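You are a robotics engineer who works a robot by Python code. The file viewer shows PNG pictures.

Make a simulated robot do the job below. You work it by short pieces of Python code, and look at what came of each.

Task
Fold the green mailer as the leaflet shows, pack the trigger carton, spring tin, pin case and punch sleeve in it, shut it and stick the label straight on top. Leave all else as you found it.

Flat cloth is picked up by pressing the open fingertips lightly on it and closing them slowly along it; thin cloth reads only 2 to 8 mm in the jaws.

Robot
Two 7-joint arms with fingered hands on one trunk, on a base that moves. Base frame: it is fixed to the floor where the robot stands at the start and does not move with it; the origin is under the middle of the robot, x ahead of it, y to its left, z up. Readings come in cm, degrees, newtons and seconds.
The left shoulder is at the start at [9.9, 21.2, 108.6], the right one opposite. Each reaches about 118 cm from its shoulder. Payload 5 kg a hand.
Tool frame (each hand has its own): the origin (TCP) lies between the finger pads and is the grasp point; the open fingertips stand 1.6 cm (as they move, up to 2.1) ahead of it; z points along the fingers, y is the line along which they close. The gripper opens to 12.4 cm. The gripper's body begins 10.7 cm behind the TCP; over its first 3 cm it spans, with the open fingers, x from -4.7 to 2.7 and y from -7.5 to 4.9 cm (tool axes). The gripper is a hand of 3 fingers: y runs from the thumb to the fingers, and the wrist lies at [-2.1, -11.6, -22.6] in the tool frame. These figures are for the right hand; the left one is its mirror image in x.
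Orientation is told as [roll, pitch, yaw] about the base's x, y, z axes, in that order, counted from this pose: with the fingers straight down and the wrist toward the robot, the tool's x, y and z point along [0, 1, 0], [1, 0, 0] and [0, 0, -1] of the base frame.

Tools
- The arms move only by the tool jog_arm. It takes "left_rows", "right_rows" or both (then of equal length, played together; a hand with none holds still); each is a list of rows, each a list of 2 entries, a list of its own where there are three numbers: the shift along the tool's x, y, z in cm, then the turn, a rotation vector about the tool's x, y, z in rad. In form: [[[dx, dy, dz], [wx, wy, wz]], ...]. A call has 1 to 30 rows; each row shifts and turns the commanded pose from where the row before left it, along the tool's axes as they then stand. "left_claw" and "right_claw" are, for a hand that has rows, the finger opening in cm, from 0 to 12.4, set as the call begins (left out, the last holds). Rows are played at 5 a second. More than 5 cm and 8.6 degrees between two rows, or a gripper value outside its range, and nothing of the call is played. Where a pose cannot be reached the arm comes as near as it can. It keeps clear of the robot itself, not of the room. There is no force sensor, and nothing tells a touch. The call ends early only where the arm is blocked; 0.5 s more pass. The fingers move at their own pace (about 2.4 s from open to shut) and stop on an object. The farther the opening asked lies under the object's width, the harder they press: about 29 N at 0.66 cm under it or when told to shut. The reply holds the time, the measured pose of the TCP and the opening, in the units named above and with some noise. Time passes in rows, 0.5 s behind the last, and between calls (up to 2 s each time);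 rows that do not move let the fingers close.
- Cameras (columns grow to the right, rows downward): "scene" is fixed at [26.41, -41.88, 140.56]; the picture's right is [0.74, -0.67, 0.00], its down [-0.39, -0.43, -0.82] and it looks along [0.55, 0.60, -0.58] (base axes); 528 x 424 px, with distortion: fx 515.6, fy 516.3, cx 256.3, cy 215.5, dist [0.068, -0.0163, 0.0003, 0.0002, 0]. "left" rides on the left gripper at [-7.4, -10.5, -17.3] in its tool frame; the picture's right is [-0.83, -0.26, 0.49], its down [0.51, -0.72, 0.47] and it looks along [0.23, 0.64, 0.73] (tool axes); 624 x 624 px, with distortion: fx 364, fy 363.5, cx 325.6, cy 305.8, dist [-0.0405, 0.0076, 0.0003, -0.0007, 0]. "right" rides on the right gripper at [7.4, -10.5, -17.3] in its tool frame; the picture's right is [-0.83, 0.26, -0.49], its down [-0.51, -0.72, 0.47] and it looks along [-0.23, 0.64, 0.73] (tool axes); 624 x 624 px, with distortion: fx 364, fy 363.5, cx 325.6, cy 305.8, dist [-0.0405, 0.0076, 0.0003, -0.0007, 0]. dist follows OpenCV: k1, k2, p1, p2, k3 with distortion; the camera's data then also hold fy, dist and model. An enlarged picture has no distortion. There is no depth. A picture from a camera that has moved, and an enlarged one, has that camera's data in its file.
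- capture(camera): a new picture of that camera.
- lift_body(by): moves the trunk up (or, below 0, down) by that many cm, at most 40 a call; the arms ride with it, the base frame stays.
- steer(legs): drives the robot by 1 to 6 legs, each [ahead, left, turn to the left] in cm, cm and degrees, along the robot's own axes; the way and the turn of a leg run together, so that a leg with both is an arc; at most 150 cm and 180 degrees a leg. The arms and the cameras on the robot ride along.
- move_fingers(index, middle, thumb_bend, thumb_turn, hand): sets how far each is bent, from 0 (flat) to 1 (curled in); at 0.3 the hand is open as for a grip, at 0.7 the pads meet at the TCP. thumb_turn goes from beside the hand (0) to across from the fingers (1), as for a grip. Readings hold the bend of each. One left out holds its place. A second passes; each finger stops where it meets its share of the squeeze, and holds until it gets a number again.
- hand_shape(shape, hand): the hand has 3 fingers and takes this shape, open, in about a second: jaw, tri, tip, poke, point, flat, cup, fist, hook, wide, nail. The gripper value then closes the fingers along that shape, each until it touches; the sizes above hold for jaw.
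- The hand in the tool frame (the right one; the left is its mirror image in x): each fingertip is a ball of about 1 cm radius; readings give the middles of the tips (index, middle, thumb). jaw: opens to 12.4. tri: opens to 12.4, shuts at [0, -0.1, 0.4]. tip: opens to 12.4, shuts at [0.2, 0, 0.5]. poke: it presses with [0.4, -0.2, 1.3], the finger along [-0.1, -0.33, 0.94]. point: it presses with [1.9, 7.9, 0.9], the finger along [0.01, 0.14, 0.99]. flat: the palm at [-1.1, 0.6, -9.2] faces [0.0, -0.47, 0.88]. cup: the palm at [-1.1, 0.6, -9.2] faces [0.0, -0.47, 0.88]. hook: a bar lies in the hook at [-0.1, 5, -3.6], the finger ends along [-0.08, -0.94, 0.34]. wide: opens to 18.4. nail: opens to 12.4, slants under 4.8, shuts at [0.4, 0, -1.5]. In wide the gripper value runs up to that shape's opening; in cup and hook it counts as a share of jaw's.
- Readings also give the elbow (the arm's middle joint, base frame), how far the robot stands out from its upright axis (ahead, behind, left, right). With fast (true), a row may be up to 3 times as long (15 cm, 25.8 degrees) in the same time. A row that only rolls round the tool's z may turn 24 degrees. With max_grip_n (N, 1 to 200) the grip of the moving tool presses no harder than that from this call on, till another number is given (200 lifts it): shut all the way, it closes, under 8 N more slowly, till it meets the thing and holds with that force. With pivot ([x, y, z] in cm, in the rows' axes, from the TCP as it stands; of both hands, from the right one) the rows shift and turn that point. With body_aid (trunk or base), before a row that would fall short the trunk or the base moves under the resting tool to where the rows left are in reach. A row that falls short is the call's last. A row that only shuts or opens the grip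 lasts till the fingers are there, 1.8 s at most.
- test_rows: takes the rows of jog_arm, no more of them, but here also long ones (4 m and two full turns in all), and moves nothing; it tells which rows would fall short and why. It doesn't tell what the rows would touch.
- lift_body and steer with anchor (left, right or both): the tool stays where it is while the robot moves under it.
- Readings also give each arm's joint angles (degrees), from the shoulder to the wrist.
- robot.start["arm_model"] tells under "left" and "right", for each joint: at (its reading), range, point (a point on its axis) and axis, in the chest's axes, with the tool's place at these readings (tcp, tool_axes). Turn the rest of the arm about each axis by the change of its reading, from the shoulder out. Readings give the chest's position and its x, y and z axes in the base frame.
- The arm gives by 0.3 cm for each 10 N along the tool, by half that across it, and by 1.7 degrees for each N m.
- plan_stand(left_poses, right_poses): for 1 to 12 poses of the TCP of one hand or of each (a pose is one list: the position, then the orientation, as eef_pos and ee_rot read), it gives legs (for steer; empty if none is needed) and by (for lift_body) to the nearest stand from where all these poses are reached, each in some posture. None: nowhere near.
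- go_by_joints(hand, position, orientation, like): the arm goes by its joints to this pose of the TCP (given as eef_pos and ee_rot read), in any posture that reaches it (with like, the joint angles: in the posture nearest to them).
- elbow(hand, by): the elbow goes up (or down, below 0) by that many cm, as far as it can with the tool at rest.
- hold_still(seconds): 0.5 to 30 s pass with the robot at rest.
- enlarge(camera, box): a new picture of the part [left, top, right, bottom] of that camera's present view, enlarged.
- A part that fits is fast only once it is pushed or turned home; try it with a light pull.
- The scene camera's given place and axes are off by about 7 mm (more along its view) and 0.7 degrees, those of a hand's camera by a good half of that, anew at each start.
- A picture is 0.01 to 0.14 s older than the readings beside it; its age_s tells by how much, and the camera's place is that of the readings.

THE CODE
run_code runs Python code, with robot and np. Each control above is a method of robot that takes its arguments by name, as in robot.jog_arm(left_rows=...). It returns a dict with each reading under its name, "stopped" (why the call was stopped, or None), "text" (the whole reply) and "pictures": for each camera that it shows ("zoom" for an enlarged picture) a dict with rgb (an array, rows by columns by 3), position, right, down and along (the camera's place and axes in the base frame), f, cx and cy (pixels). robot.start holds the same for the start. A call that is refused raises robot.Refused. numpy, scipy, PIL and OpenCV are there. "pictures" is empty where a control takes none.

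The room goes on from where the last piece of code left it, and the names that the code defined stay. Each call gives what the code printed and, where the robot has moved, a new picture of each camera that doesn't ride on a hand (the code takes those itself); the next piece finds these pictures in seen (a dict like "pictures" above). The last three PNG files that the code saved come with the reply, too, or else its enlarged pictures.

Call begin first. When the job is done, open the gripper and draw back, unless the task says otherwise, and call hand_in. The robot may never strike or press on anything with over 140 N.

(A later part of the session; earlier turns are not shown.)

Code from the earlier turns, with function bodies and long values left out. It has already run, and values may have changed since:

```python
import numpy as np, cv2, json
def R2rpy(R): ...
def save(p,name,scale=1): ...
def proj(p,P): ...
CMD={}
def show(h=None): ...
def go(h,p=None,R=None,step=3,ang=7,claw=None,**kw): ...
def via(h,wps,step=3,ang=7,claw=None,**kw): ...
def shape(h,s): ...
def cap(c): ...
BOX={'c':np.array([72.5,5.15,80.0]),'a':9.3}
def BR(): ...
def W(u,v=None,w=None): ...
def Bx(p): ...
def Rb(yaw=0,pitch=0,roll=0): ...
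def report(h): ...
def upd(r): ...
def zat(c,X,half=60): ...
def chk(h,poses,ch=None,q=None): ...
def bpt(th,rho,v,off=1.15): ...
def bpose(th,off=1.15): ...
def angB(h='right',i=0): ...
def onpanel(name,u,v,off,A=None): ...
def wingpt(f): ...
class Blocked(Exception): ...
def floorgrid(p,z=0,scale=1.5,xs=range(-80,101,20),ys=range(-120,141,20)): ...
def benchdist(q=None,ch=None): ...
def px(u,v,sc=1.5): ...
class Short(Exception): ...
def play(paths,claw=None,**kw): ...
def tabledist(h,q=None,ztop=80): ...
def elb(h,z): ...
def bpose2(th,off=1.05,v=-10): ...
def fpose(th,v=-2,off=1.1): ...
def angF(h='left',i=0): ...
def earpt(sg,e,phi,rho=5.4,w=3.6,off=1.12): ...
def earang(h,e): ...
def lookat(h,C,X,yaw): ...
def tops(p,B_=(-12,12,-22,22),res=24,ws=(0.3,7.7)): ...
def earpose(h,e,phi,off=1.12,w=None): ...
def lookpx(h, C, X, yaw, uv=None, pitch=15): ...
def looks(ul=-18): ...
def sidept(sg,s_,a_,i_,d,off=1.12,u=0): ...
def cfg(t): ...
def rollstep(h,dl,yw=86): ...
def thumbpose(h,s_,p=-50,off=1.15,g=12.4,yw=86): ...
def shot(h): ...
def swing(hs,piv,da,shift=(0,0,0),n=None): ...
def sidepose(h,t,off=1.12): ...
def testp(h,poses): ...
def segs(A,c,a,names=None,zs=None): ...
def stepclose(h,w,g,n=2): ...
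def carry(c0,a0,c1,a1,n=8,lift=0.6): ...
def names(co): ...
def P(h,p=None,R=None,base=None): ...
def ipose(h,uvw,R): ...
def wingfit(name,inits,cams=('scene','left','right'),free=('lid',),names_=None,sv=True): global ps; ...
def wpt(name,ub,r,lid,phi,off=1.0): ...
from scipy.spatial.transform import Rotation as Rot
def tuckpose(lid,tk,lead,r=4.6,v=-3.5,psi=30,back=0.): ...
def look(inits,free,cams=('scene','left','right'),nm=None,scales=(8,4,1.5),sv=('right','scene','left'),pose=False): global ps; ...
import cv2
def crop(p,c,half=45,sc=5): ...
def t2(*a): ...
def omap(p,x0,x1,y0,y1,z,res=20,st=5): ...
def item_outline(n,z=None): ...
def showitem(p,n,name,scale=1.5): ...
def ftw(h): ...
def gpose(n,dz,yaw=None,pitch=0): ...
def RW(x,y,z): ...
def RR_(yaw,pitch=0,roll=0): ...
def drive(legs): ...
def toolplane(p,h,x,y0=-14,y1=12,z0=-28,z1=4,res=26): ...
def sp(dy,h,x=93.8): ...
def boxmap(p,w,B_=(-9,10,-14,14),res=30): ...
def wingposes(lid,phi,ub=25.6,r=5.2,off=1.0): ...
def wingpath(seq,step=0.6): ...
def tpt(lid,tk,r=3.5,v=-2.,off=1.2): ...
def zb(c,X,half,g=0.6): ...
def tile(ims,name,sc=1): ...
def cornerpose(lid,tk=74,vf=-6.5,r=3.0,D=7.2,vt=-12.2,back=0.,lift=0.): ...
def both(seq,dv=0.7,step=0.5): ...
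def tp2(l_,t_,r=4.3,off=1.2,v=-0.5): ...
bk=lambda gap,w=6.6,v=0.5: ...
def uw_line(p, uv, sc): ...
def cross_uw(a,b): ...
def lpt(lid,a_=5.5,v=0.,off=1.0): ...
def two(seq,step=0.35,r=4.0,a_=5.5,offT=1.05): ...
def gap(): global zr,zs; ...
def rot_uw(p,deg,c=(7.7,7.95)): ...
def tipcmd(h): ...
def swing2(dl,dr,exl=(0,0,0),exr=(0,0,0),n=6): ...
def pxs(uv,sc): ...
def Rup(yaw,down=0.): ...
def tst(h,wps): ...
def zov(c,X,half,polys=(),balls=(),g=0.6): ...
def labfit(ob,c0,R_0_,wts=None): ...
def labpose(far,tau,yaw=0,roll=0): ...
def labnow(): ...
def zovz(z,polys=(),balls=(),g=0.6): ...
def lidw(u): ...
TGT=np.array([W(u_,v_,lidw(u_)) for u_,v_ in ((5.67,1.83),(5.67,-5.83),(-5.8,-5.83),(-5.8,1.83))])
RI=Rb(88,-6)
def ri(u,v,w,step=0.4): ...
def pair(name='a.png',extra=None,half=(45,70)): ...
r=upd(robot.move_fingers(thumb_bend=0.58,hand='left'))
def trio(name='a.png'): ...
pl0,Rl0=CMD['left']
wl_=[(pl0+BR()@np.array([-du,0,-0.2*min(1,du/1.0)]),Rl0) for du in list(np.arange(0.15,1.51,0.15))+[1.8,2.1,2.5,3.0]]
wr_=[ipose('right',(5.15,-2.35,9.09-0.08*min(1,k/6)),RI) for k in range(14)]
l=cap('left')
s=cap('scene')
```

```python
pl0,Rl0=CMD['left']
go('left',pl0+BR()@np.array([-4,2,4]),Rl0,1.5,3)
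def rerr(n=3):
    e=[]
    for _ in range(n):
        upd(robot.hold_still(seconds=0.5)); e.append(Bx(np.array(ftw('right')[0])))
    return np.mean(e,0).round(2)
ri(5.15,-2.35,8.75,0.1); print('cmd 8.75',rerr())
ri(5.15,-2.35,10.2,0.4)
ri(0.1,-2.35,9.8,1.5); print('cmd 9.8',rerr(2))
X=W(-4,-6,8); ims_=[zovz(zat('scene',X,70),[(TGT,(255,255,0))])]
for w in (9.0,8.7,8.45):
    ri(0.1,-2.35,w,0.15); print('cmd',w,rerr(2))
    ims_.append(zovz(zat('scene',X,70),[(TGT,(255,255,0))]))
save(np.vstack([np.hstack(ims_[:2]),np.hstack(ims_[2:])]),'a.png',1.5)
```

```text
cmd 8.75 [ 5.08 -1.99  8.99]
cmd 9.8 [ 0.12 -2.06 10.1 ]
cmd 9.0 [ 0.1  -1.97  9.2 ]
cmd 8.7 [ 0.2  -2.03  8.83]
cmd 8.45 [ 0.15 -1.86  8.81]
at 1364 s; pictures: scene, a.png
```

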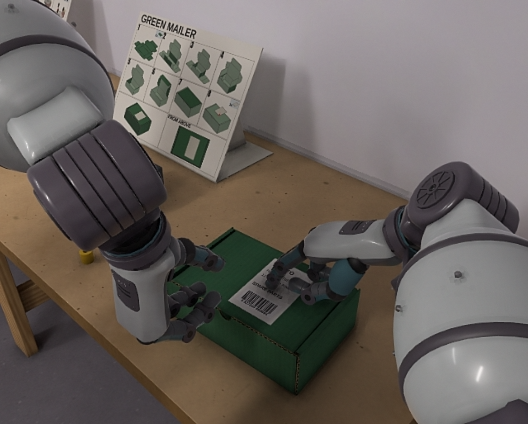

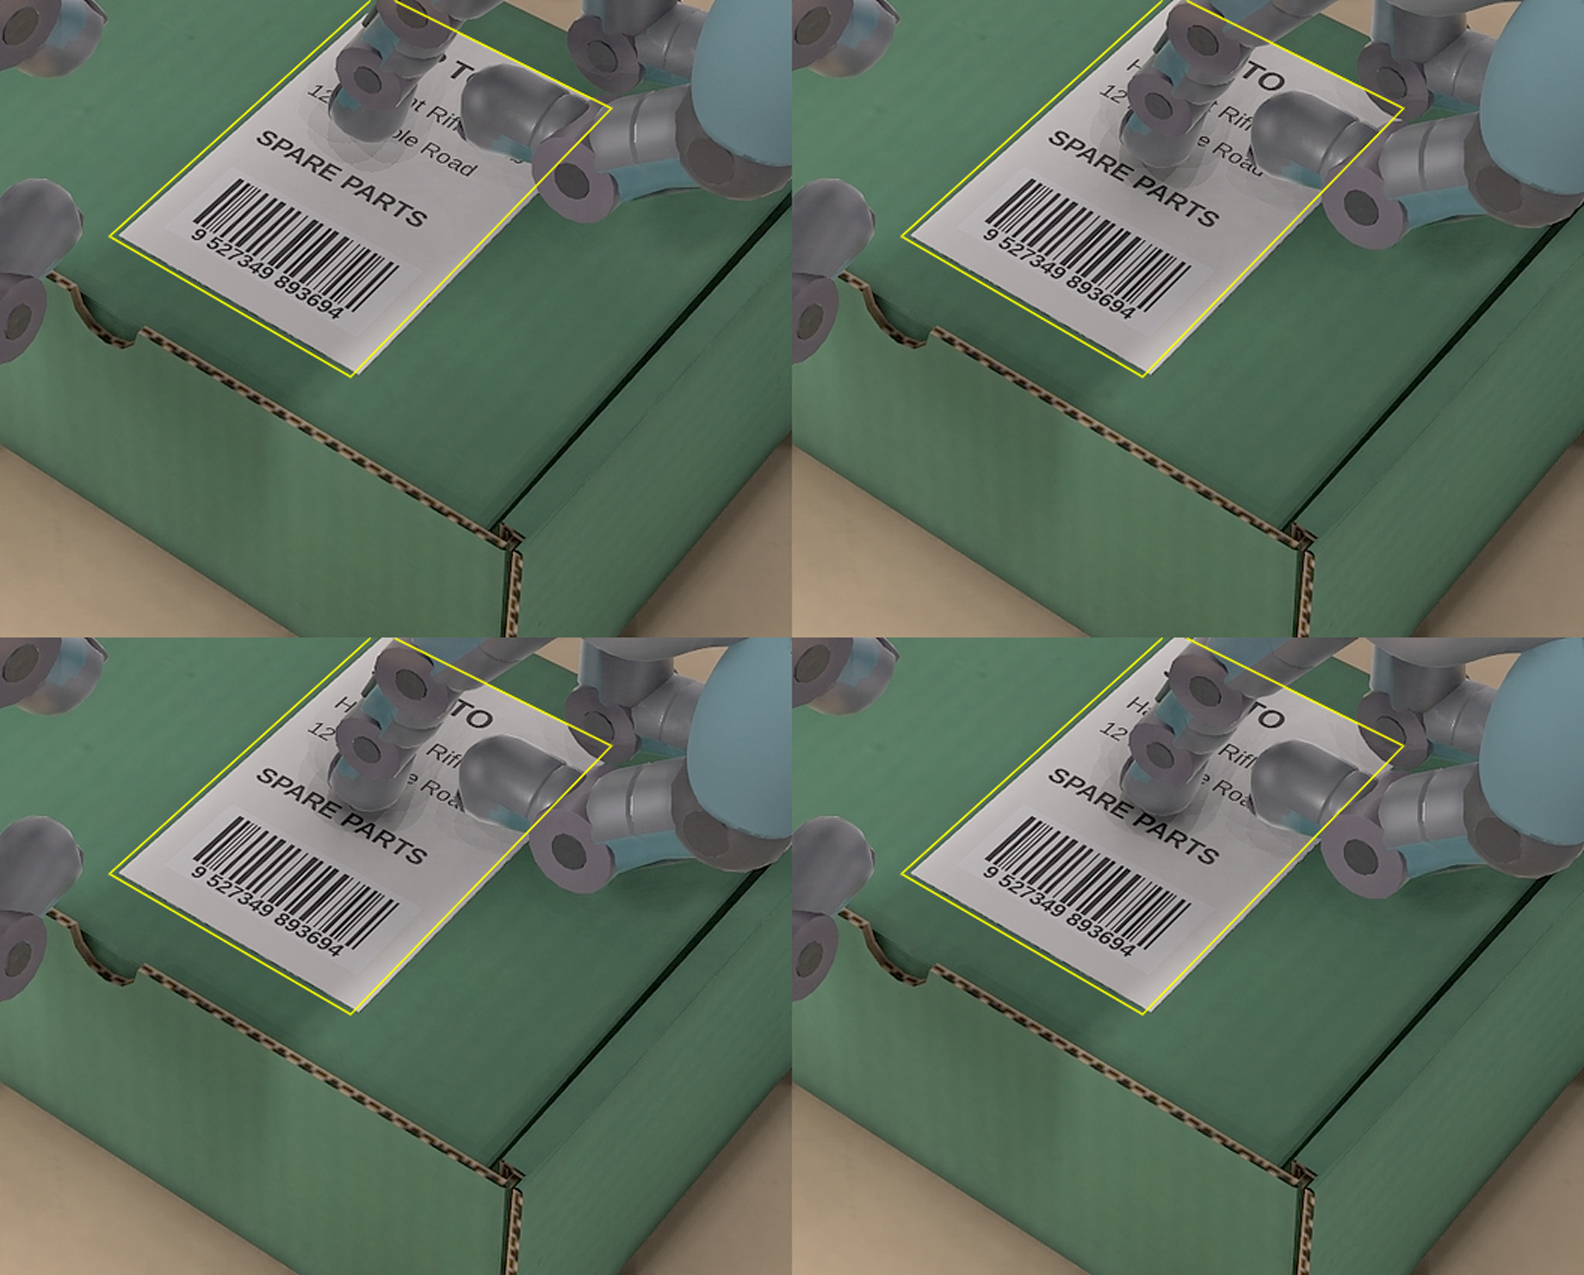

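```python
ri(0.1,-2.35,8.15,0.15); print('cmd',8.15,rerr(3)); report('right')
ims_=[zovz(zat('scene',X,70),[(TGT,(255,255,0))])]
ri(0.1,-2.35,9.9,0.4)
pts_=[(4.2,0.4),(4.2,-4.4),(-4.3,-4.4),(-4.3,0.4)]
for (u_,v_) in pts_:
    wc=lidw(u_)+0.97
    ri(u_,v_-0.35,10.0,1.5); ri(u_,v_-0.35,wc+0.1,0.4); ri(u_,v_-0.35,wc-0.55,0.15); print((u_,v_),'contact w %.2f'%wc,rerr(2))
    if u_<0: ims_.append(zovz(zat('scene',X,70),[(TGT,(255,255,0))]))
    ri(u_,v_-0.35,10.0,0.4)
ri(-2,-6,12,1.5)
ims_.append(zovz(zat('scene',X,70),[(TGT,(255,255,0))]))
save(np.vstack([np.hstack(ims_[:2]),np.hstack(ims_[2:])]),'a.png',1.5)
```

```text
cmd 8.15 [ 0.1  -1.93  8.72]
right tips(box) [[0.08, -1.94, 8.66], [3.04, -11.35, 14.46], [-0.5, -6.33, 11.39]] err [-0.13  0.39  0.4 ] ft [[1.86, 7.71, 0.0], [-1.41, -0.84, -6.86], [2.29, 3.66, -3.23]]
(4.2, 0.4) contact w 9.01 [4.11 0.54 8.97]
(4.2, -4.4) contact w 9.01 [ 4.18 -4.36  8.8 ]
(-4.3, -4.4) contact w 8.63 [-4.33 -4.14  8.47]
(-4.3, 0.4) contact w 8.63 [-4.48  0.56  8.62]
at 1393 s; pictures: scene, a.png
```

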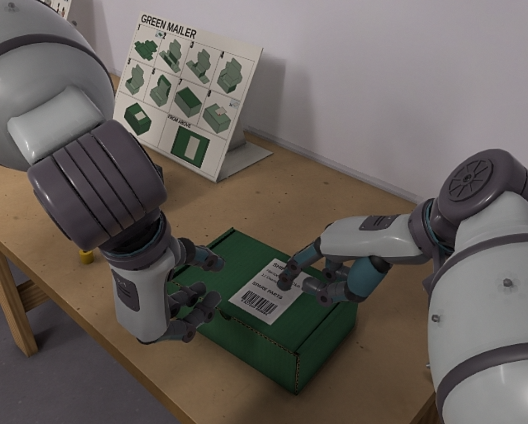

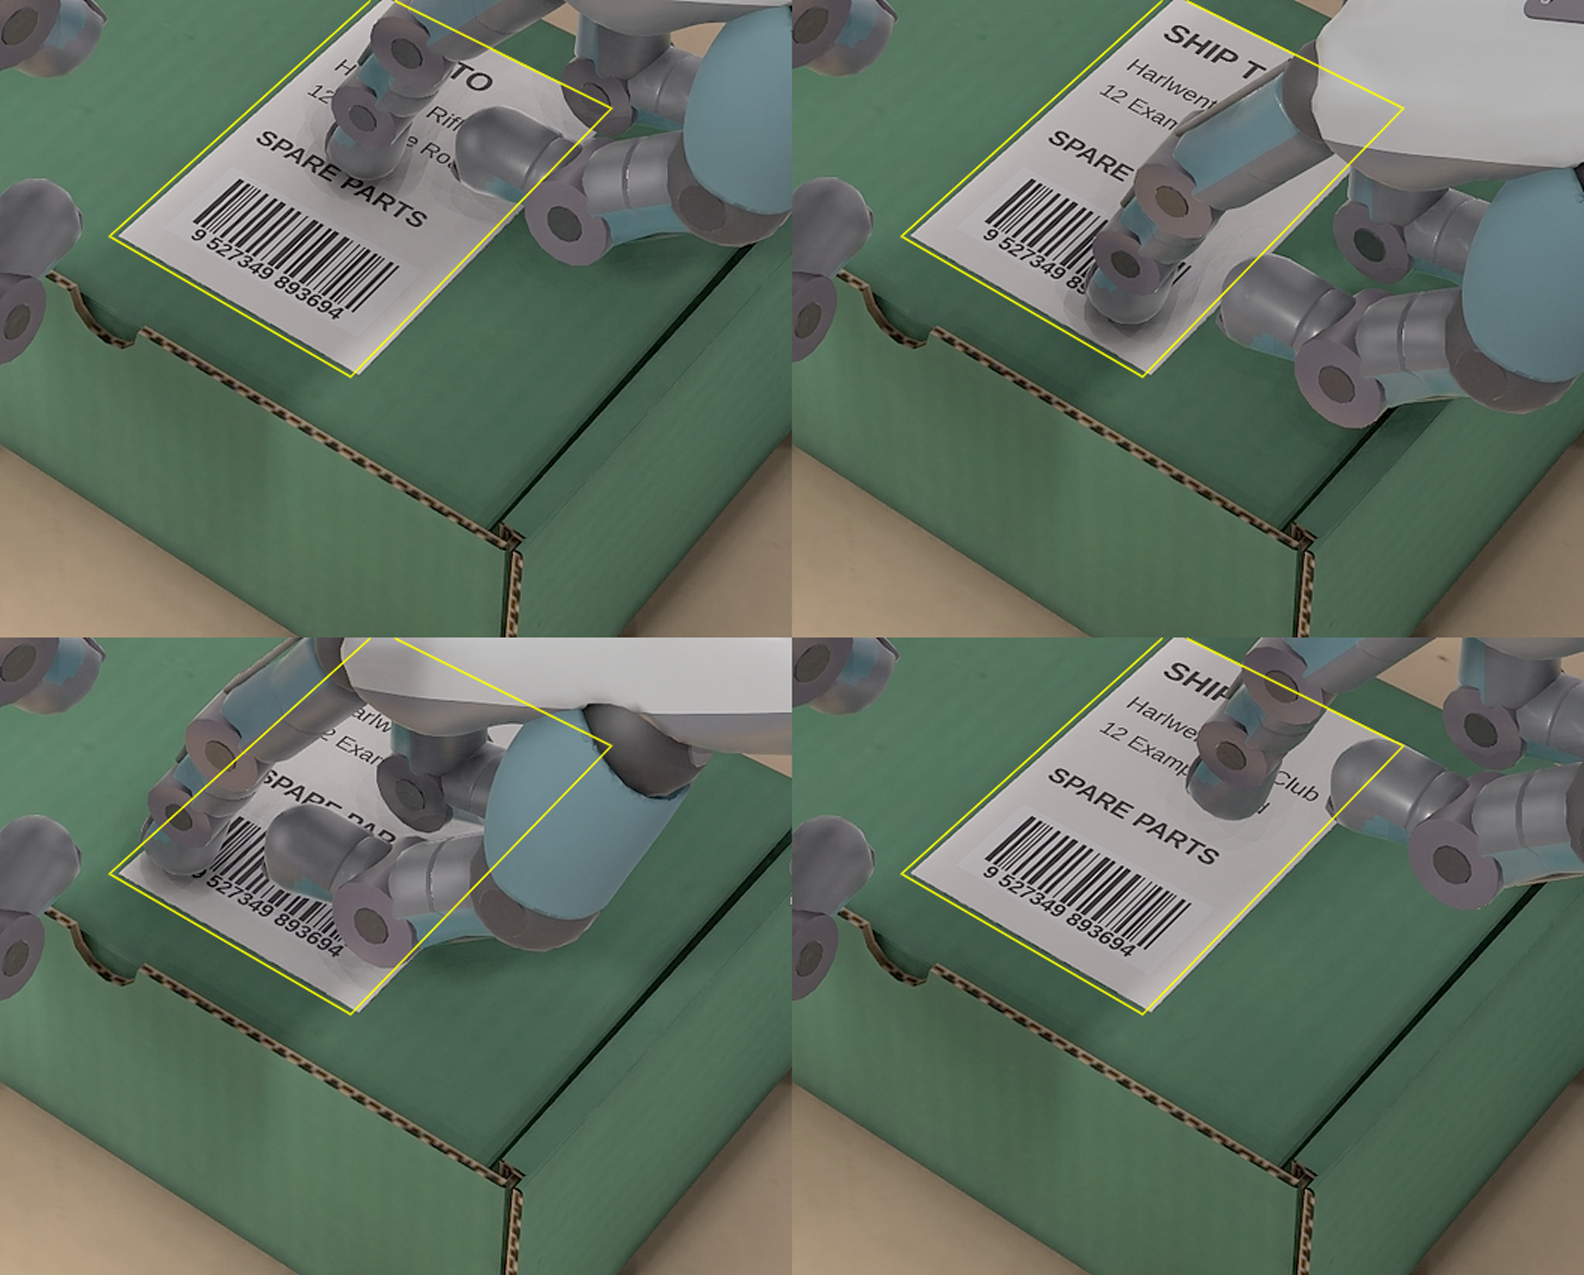

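```python
X=W(-2,-4,8)
zA=zat('scene',X,80)
u_,v_=-4.0,-4.4; wc=lidw(u_)+0.97
ri(u_,v_-0.35,9.8,1.5); ri(u_,v_-0.35,wc+0.1,0.4); ri(u_,v_-0.35,wc-0.35,0.15); print(rerr(2))
ri(u_+0.9,v_-0.35,wc-0.35+0.04,0.15); print(rerr(2))
zB=zat('scene',X,80)
ri(u_+0.9,v_-0.35,10,0.4); ri(-2,-6,12,1.5)
zC=zat('scene',X,80)
d_=np.abs(zA['rgb'].astype(int)-zC['rgb'].astype(int)).max(2)
save(np.vstack([np.hstack([zovz(zA,[(TGT,(255,255,0))]),zovz(zB,[(TGT,(255,255,0))])]),np.hstack([zovz(zC,[(TGT,(255,255,0))]),np.dstack([np.clip(d_*4,0,255).astype(np.uint8)]*3)])]),'a.png',1.5)
```

```text
[-4.17 -4.26  8.48]
[-3.13 -4.14  8.59]
at 1402 s; pictures: scene, a.png
```

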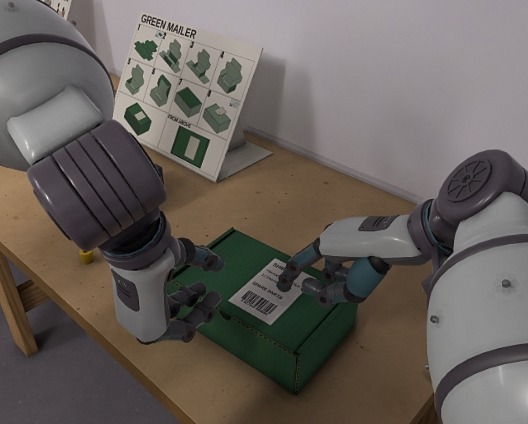

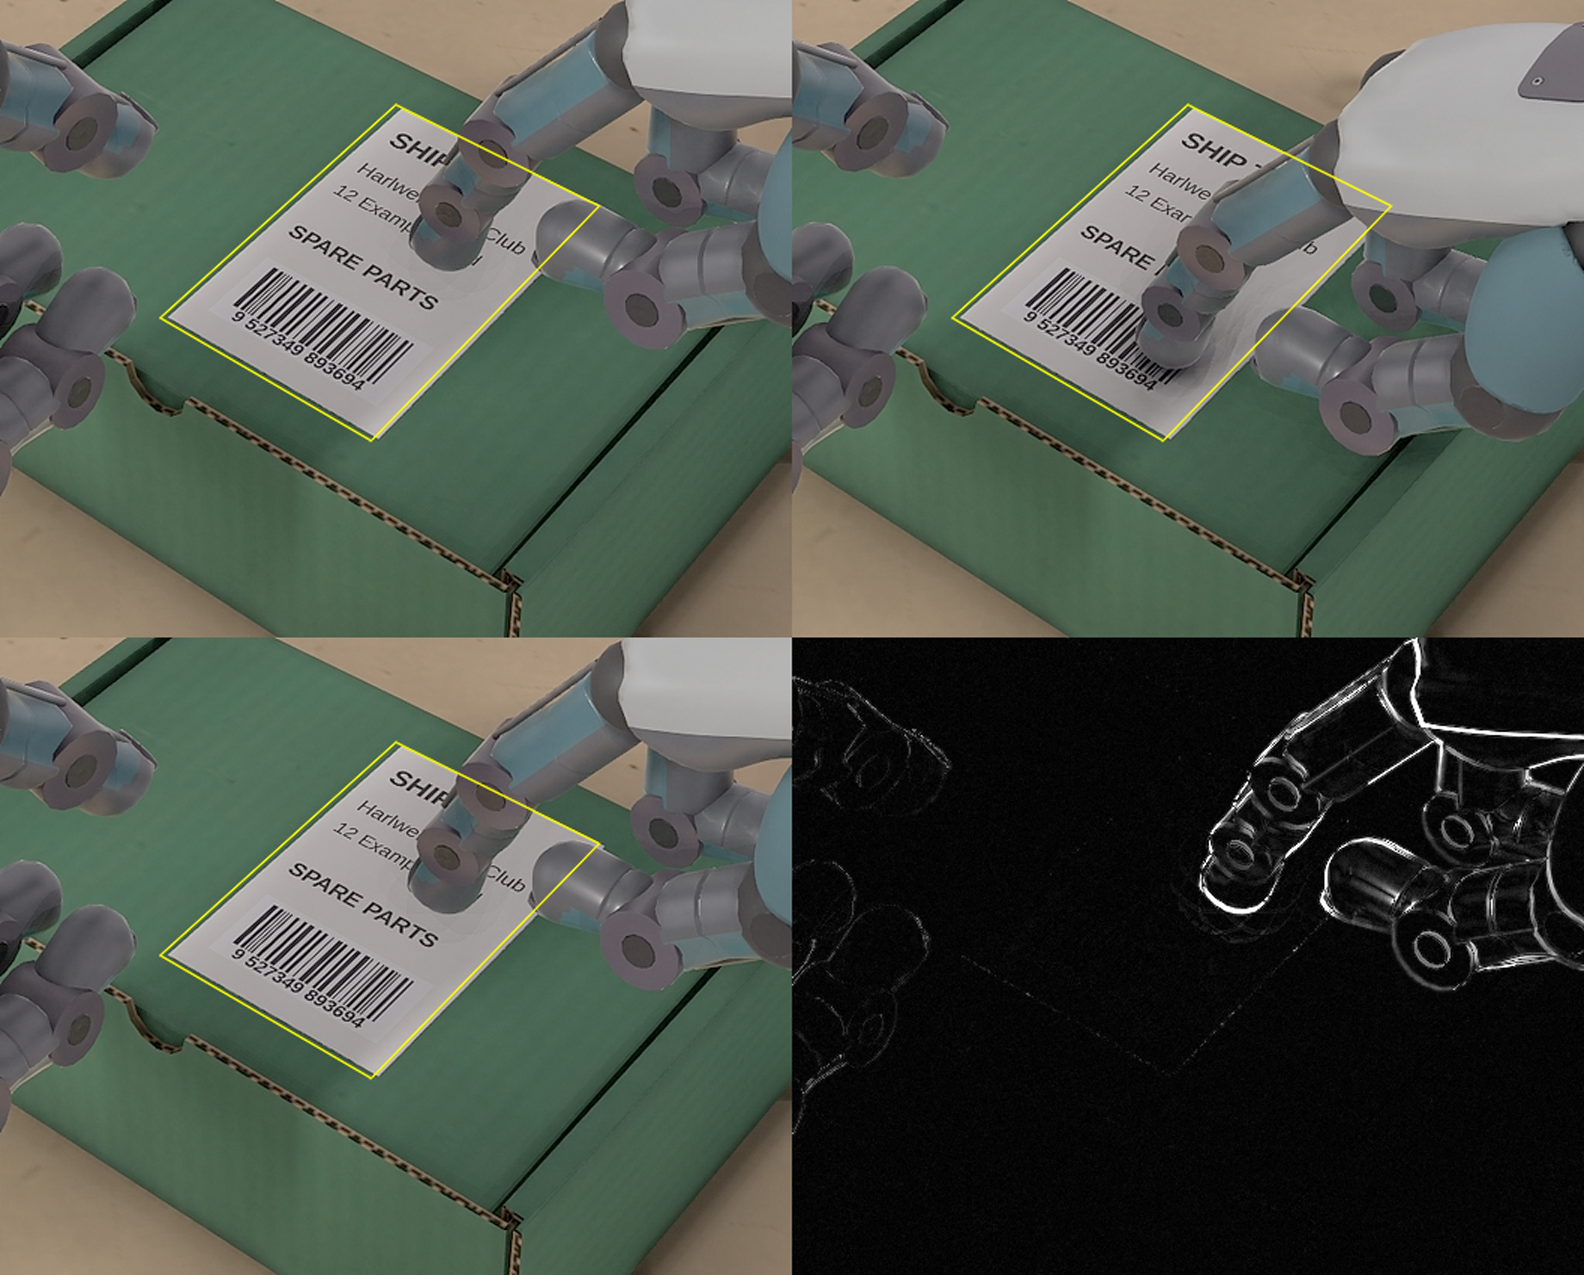

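```python
u_,v_=0.0,-2.0; wc=lidw(u_)+0.97
ri(u_,v_-0.3,9.8,1.5); ri(u_,v_-0.3,wc+0.1,0.4); ri(u_,v_-0.3,wc-0.85,0.15); print(wc,rerr(3)); show('right')
ri(u_,v_-0.3,9.8,0.3)
u_,v_=-3.5,-4.2; wc=lidw(u_)+0.97
ri(u_,v_-0.3,9.8,1.5); ri(u_,v_-0.3,wc+0.1,0.4); ri(u_,v_-0.3,wc-0.65,0.15); print(wc,rerr(2))
ri(u_+1.5,v_-0.3,wc-0.65+0.07,0.15); print(rerr(2))
zB=zat('scene',X,80)
ri(u_+1.5,v_-0.3,10,0.4); ri(-2,-6,12,1.5)
zC=zat('scene',X,80)
d_=np.abs(zA['rgb'].astype(int)-zC['rgb'].astype(int)).max(2)
save(np.vstack([np.hstack([zovz(zA,[(TGT,(255,255,0))]),zovz(zB,[(TGT,(255,255,0))])]),np.hstack([zovz(zC,[(TGT,(255,255,0))]),np.dstack([np.clip(d_*4,0,255).astype(np.uint8)]*3)])]),'a.png',1.5)
```

```text
8.8235 [-0.2  -1.87  8.67]
right t 1407.0 pos [69.61 -9.65 87.75] rpy [0.2, -7.0, 97.2] w 0.02 err [-0.13  0.33  0.58] [ 1.   0.3 -0.1] 
   J [73.7, 40.5, -54.2, 80.8, 100.5, -73.2, -65.9] elb [36.1, -46.92, 107.88] bend [0.28, 1.0, 0.99, 0.86]
8.666 [-3.39 -3.95  8.58]
[-1.91 -3.86  8.55]
at 1419 s; pictures: scene, a.png
```

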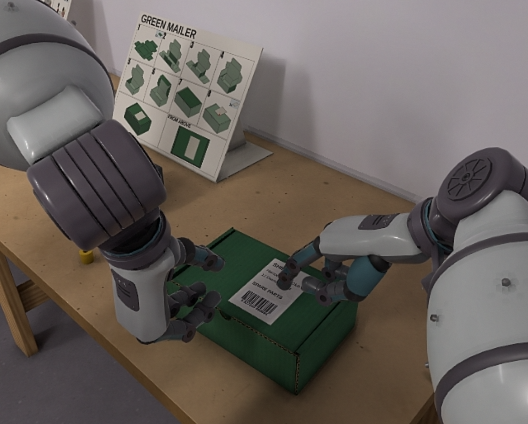

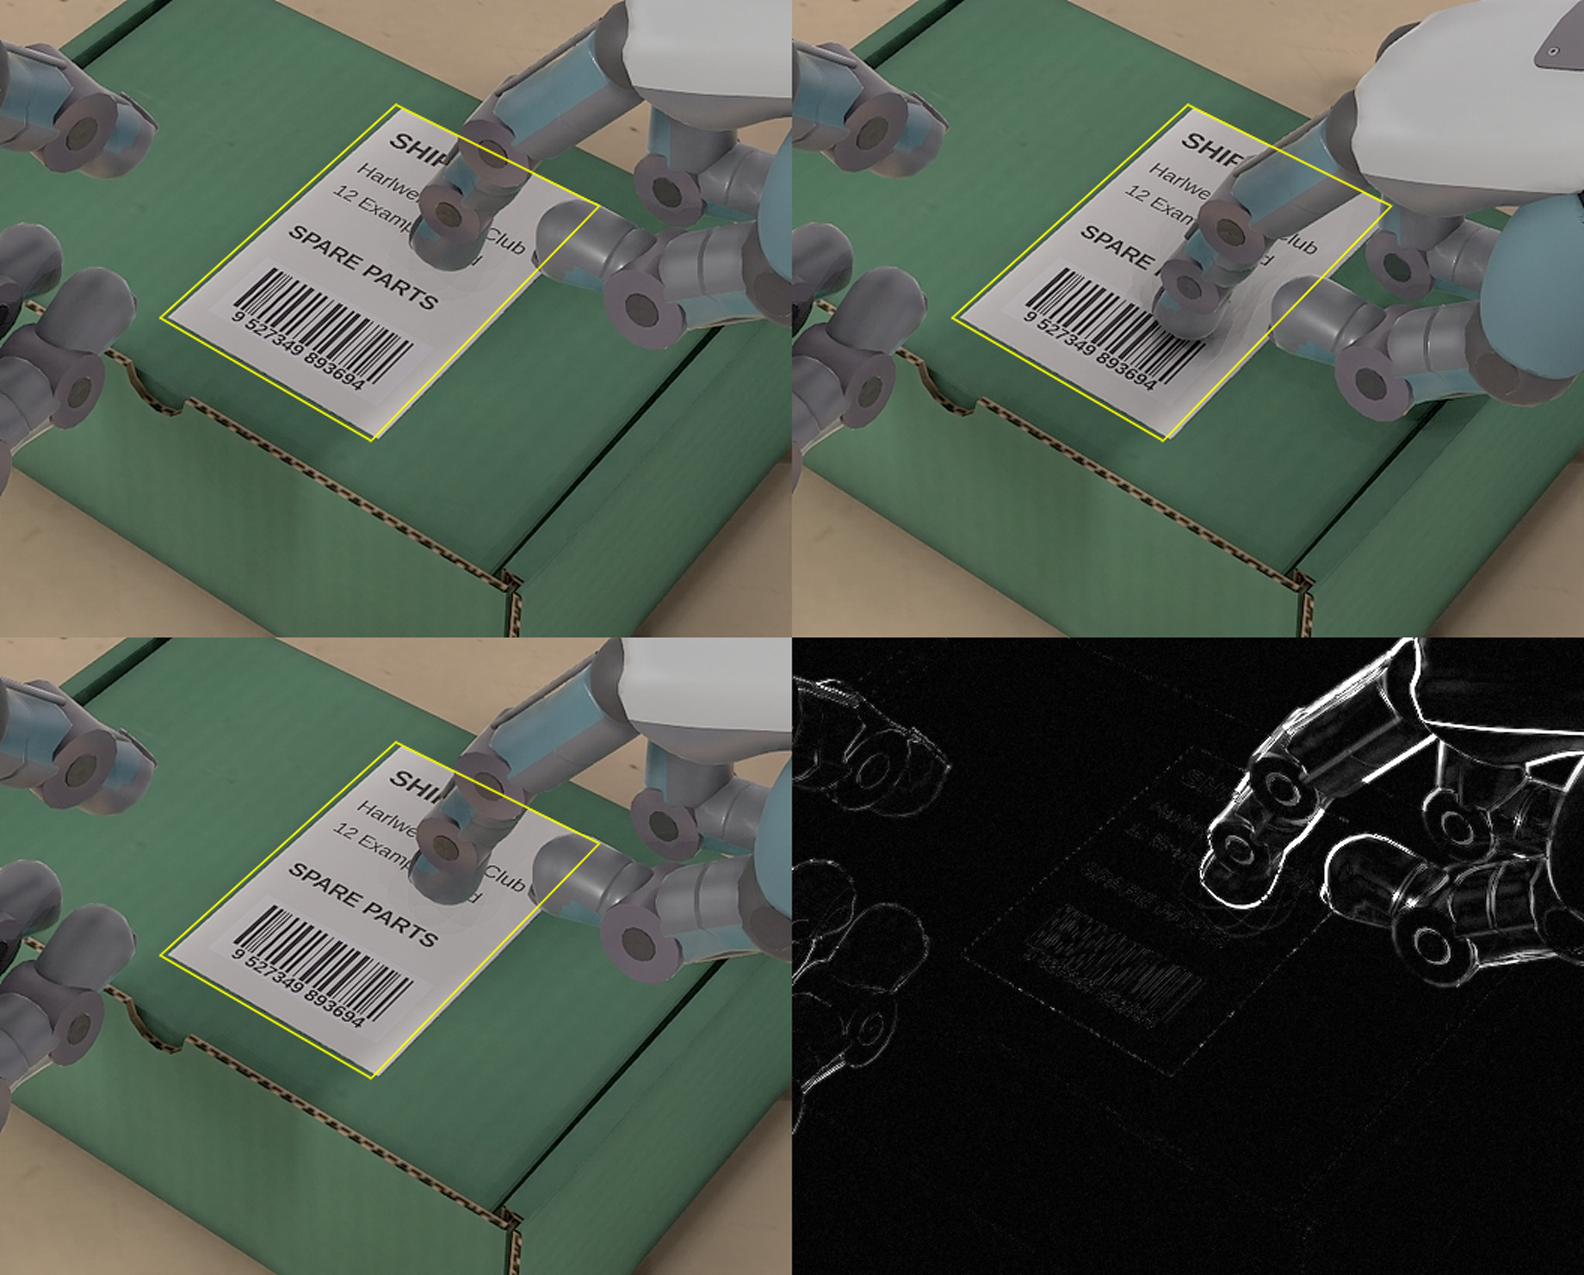

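```python
go('left',np.array([52,18,101.]),CMD['left'][1],3,5)
RI0=RI.copy()
for sg_ in (1,-1):
    Rt=Rb(88,-13)@Rot.from_rotvec([0,np.radians(sg_*30),0]).as_matrix()
    print(sg_,'tool x in box',(BR().T@Rt[:,0]).round(2))
Rt=[Rb(88,-13)@Rot.from_rotvec([0,np.radians(sg_*30),0]).as_matrix() for sg_ in (1,-1)]
Rt=[R_ for R_ in Rt if R_[2,0]<0][0]
wp_=[ipose('right',(-2,-4.5,12.5),Rt),ipose('right',(-3,-4.3,8.3),Rt)]
print(tst('right',wp_)); chk('right',wp_)
via('right',wp_[:1],1.5,5); RI=Rt
ri(-3,-4.3,9.8); report('right')
tile([zovz(zat('scene',X,90),[(TGT,(255,255,0))]),cap('left')['rgb']],'a.png',1.3)
```

```text
1 tool x in box [-0.87 -0.08  0.49]
-1 tool x in box [-0.86  0.14 -0.49]
every row is in reach
right fingertips at the last pose, as now bent (base frame): [[64.2, -4.6, 88.6], [64.9, -14.7, 94.0], [62.8, -9.3, 90.1]]
   right [ 59.  55. -46. 104.  96. -45. -75.] e 0.0 elb [ 26. -57. 108.] wrist [ 61. -30. 109.]
   right [ 56.  54. -46. 103.  96. -42. -79.] e 0.0 elb [ 24. -57. 106.] wrist [ 60. -30. 105.]
right tips(box) [[-2.99, -3.84, 10.08], [-3.97, -13.74, 15.6], [-5.19, -8.21, 11.73]] err [-0.16  0.52  0.31] ft [[1.8, 7.62, 0.04], [-1.41, -0.84, -6.86], [2.29, 3.66, -3.23]]
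at 1425 s; pictures: scene, a.png
```

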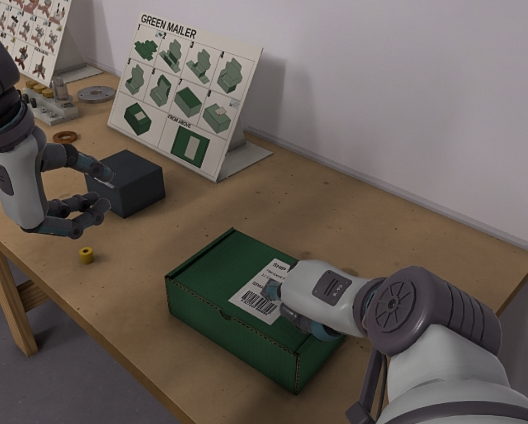

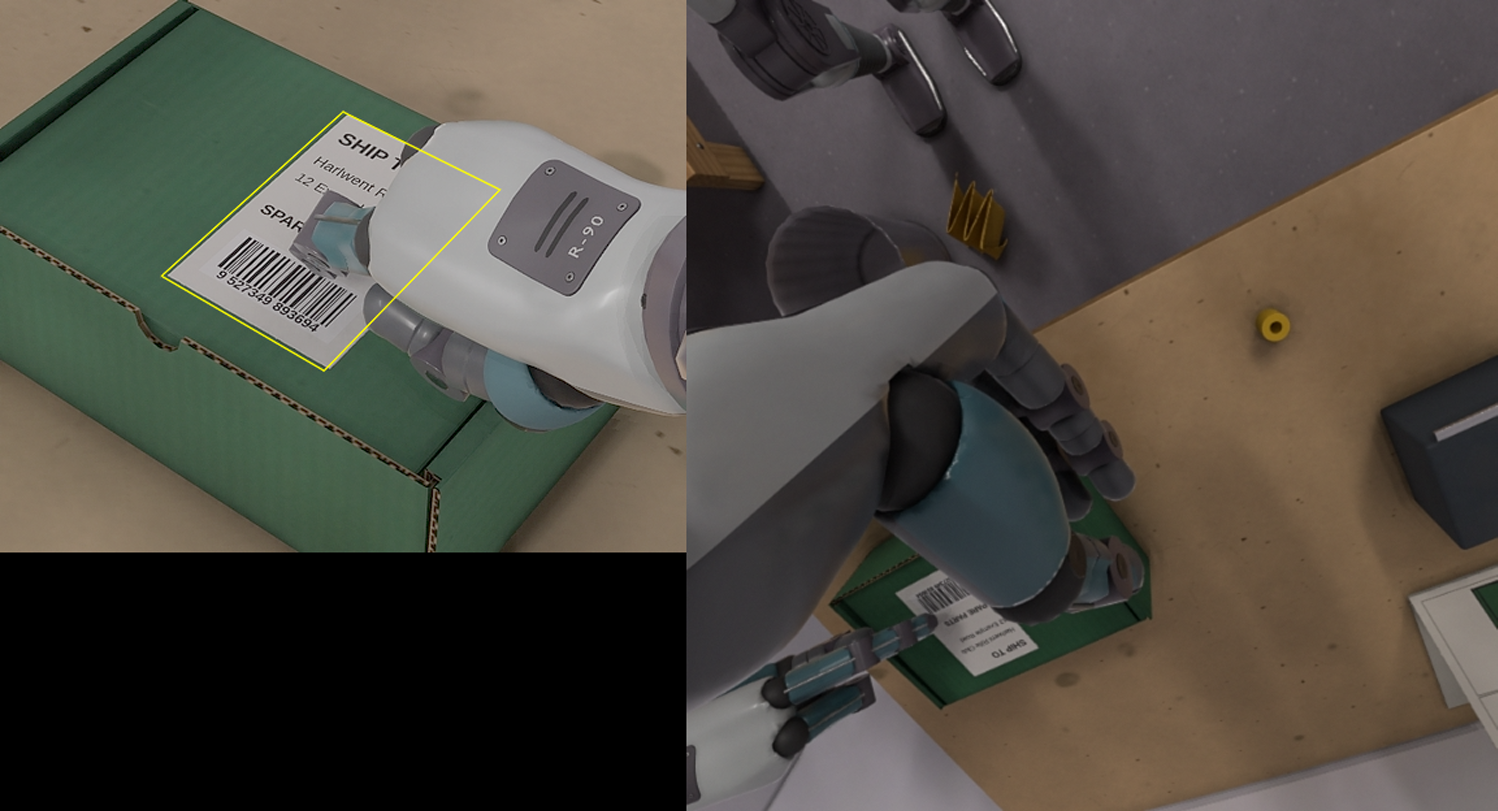

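```python
RI=Rb(88,-6)@Rot.from_rotvec([0,np.radians(-30),0]).as_matrix()
u_,v_=-3,-4.3; wc=lidw(u_)+0.97
ri(u_,v_,9.8); zA=zat('scene',X,90)
ri(u_,v_,wc+0.1,0.4); print(wc,rerr(2)); ri(u_,v_,wc-0.55,0.15); print(rerr(2))
ri(u_+0.8,v_,wc-0.55+0.04,0.12); print(rerr(2)); show('right')
zB=zat('scene',X,90)
ri(u_+0.8,v_,9.8,0.3); ri(u_,v_,9.8)
zC=zat('scene',X,90)
d_=np.abs(zA['rgb'].astype(int)-zC['rgb'].astype(int)).max(2)
save(np.vstack([np.hstack([zovz(zA,[(TGT,(255,255,0))]),zovz(zB,[(TGT,(255,255,0))])]),np.hstack([zovz(zC,[(TGT,(255,255,0))]),np.dstack([np.clip(d_*4,0,255).astype(np.uint8)]*3)])]),'a.png',1.5)
```

```text
8.6885 [-2.96 -3.98  8.94]
[-2.95 -3.76  8.75]
[-2.35 -3.78  8.72]
right t 1432.8 pos [ 67.55 -12.    88.75] rpy [-30.1, -6.6, 97.6] w 11.89 err [-0.1   0.44  0.43] [ 0.6 -0.   0.3] 
   J [61.3, 54.0, -50.0, 104.3, 86.9, -45.4, -70.6] elb [26.81, -56.11, 107.35] bend [0.28, 1.0, 0.99, 0.86]
at 1435 s; pictures: scene, a.png
```

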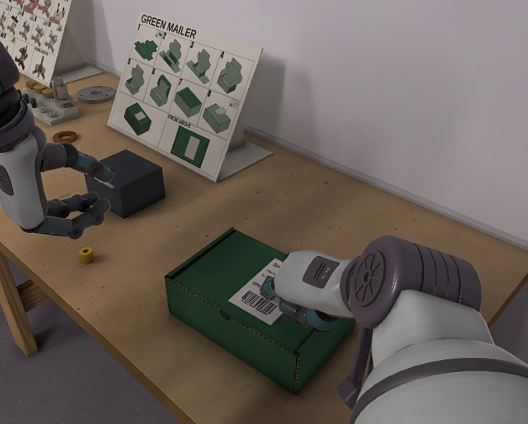

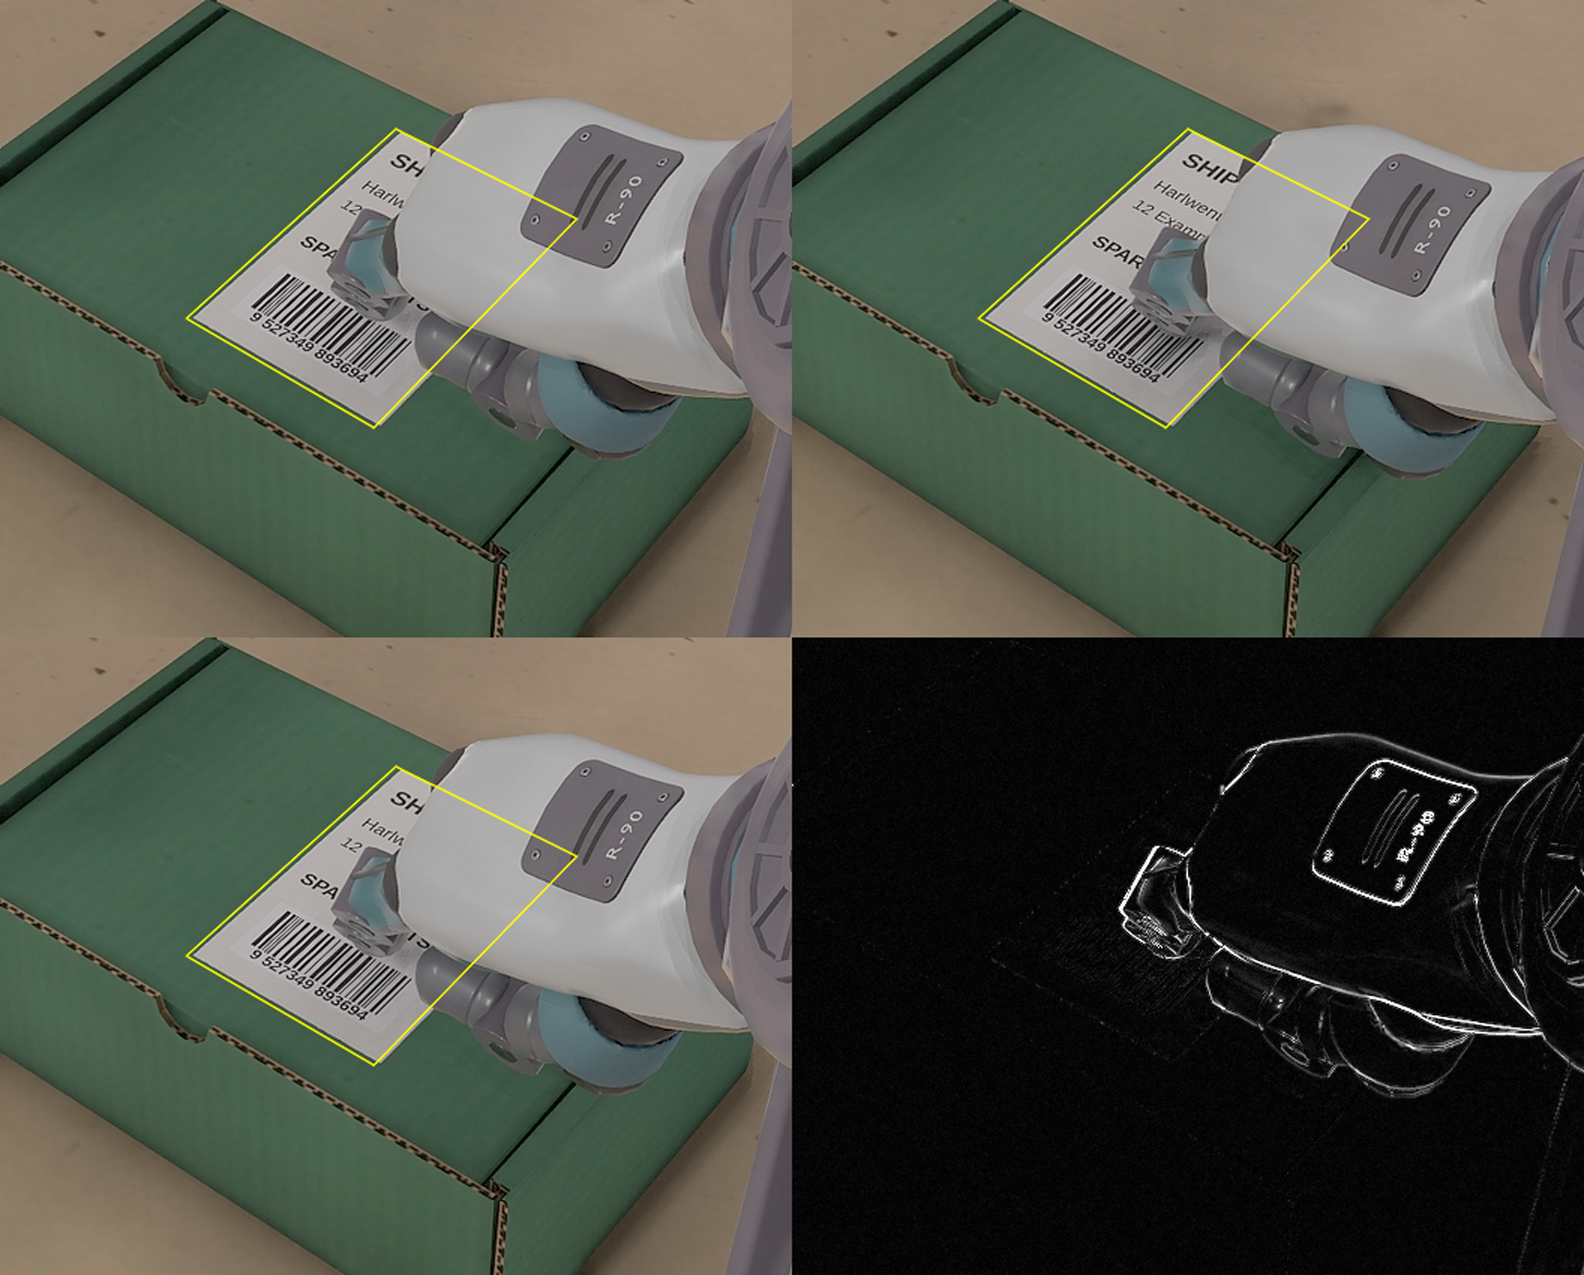

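```python
ri(u_,v_,16,1.5)
cands=[lookpx('right',W(-12,-12,42),W(0,0,8),yw_) for yw_ in (40,55,70)]
for w_ in cands: print(Bx(w_[0]).round(1),R2rpy(w_[1]).round(0),tst('right',[w_])[:60])
```

```text
[ -1.2 -18.4  24.5] [-13.  16.  40.] every row is in reach
right fingertips at the last pose, as 
[  1.2 -17.1  25.8] [-19.  15.  50.] every row is in reach
right fingertips at the last pose, as 
[  3.3 -15.2  27.2] [-25.  15.  61.] every row is in reach
right fingertips at the last pose, as
at 1436 s; pictures: scene
```

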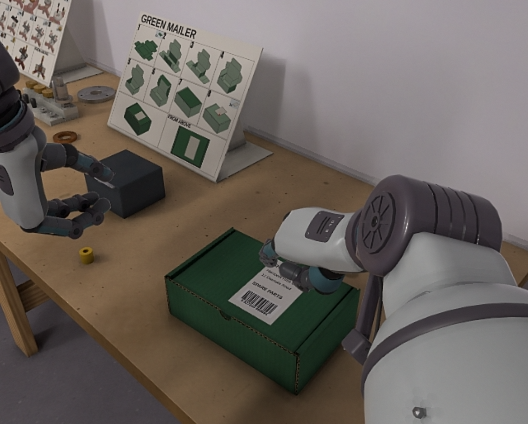

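```python
via('right',[cands[1]],2.5,5)
shape('right','jaw'); show('right')
upd(robot.hold_still(seconds=1))
z=zat('right',W(0,0,8),170)
m=boxmap(z,7.9,(-10,10,-14,14),40)
# edge-angle measurement on an ungridded rectified picture
res=40; us=np.arange(10,-10,-1/res); vs=np.arange(14,-14,-1/res); V,U=np.meshgrid(vs,us)
Qm=BOX['c']+np.stack([U.ravel(),V.ravel(),lidw(U.ravel())],1)@BR().T
uv=np.array(proj(z,Qm))[:,:2].astype(np.float32)
im=cv2.remap(z['rgb'],uv[:,0].reshape(U.shape),uv[:,1].reshape(U.shape),cv2.INTER_CUBIC).astype(float)
lab_=((im.min(2)>70)&(np.abs(im[...,0]-im[...,2])<20)&(np.abs(U)<7)&(np.abs(V+2)<6)).astype(np.uint8)
lab_=cv2.morphologyEx(lab_,cv2.MORPH_CLOSE,np.ones((15,15)))
cn=max(cv2.findContours(lab_,cv2.RETR_EXTERNAL,cv2.CHAIN_APPROX_NONE)[0],key=cv2.contourArea); rc=cv2.minAreaRect(cn)
print('label centre u,v',10-rc[0][1]/res,14-rc[0][0]/res,'size',np.array(rc[1])/res,'angle',rc[2])
gr=(im[...,1]-im[...,0]>8)
cols=np.arange(int(4*res),int(24*res)); top=[np.argmax(gr[:,c]) for c in cols]; print('lid back edge slope deg',np.degrees(np.polyfit(cols,top,1)[0]),'u',10-np.mean(top)/res)
save(m,'a.png',1); save(z['rgb'],'b.png',1.3)
l=cap('left'); save(l['rgb'],'c.png',1.2)
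```

```text
right t 1440.0 pos [ 70.42 -16.46 106.02] rpy [-19.0, 14.7, 50.6] w 11.33 err [-0.08  0.6   0.22] [-0.2 -0.1  0.3] 
   J [85.3, 46.8, -53.7, 106.5, 59.0, -88.2, -4.6] elb [36.92, -50.86, 115.86] bend [0.3, 0.36, 0.32, 1.0]
label centre u,v -0.07499999999999929 -2.1000000000000014 size [11.4   7.65] angle 90.0
lid back edge slope deg -0.06735711316573291 u 7.4194375
at 1443 s; pictures: scene, a.png, b.png, c.png
```

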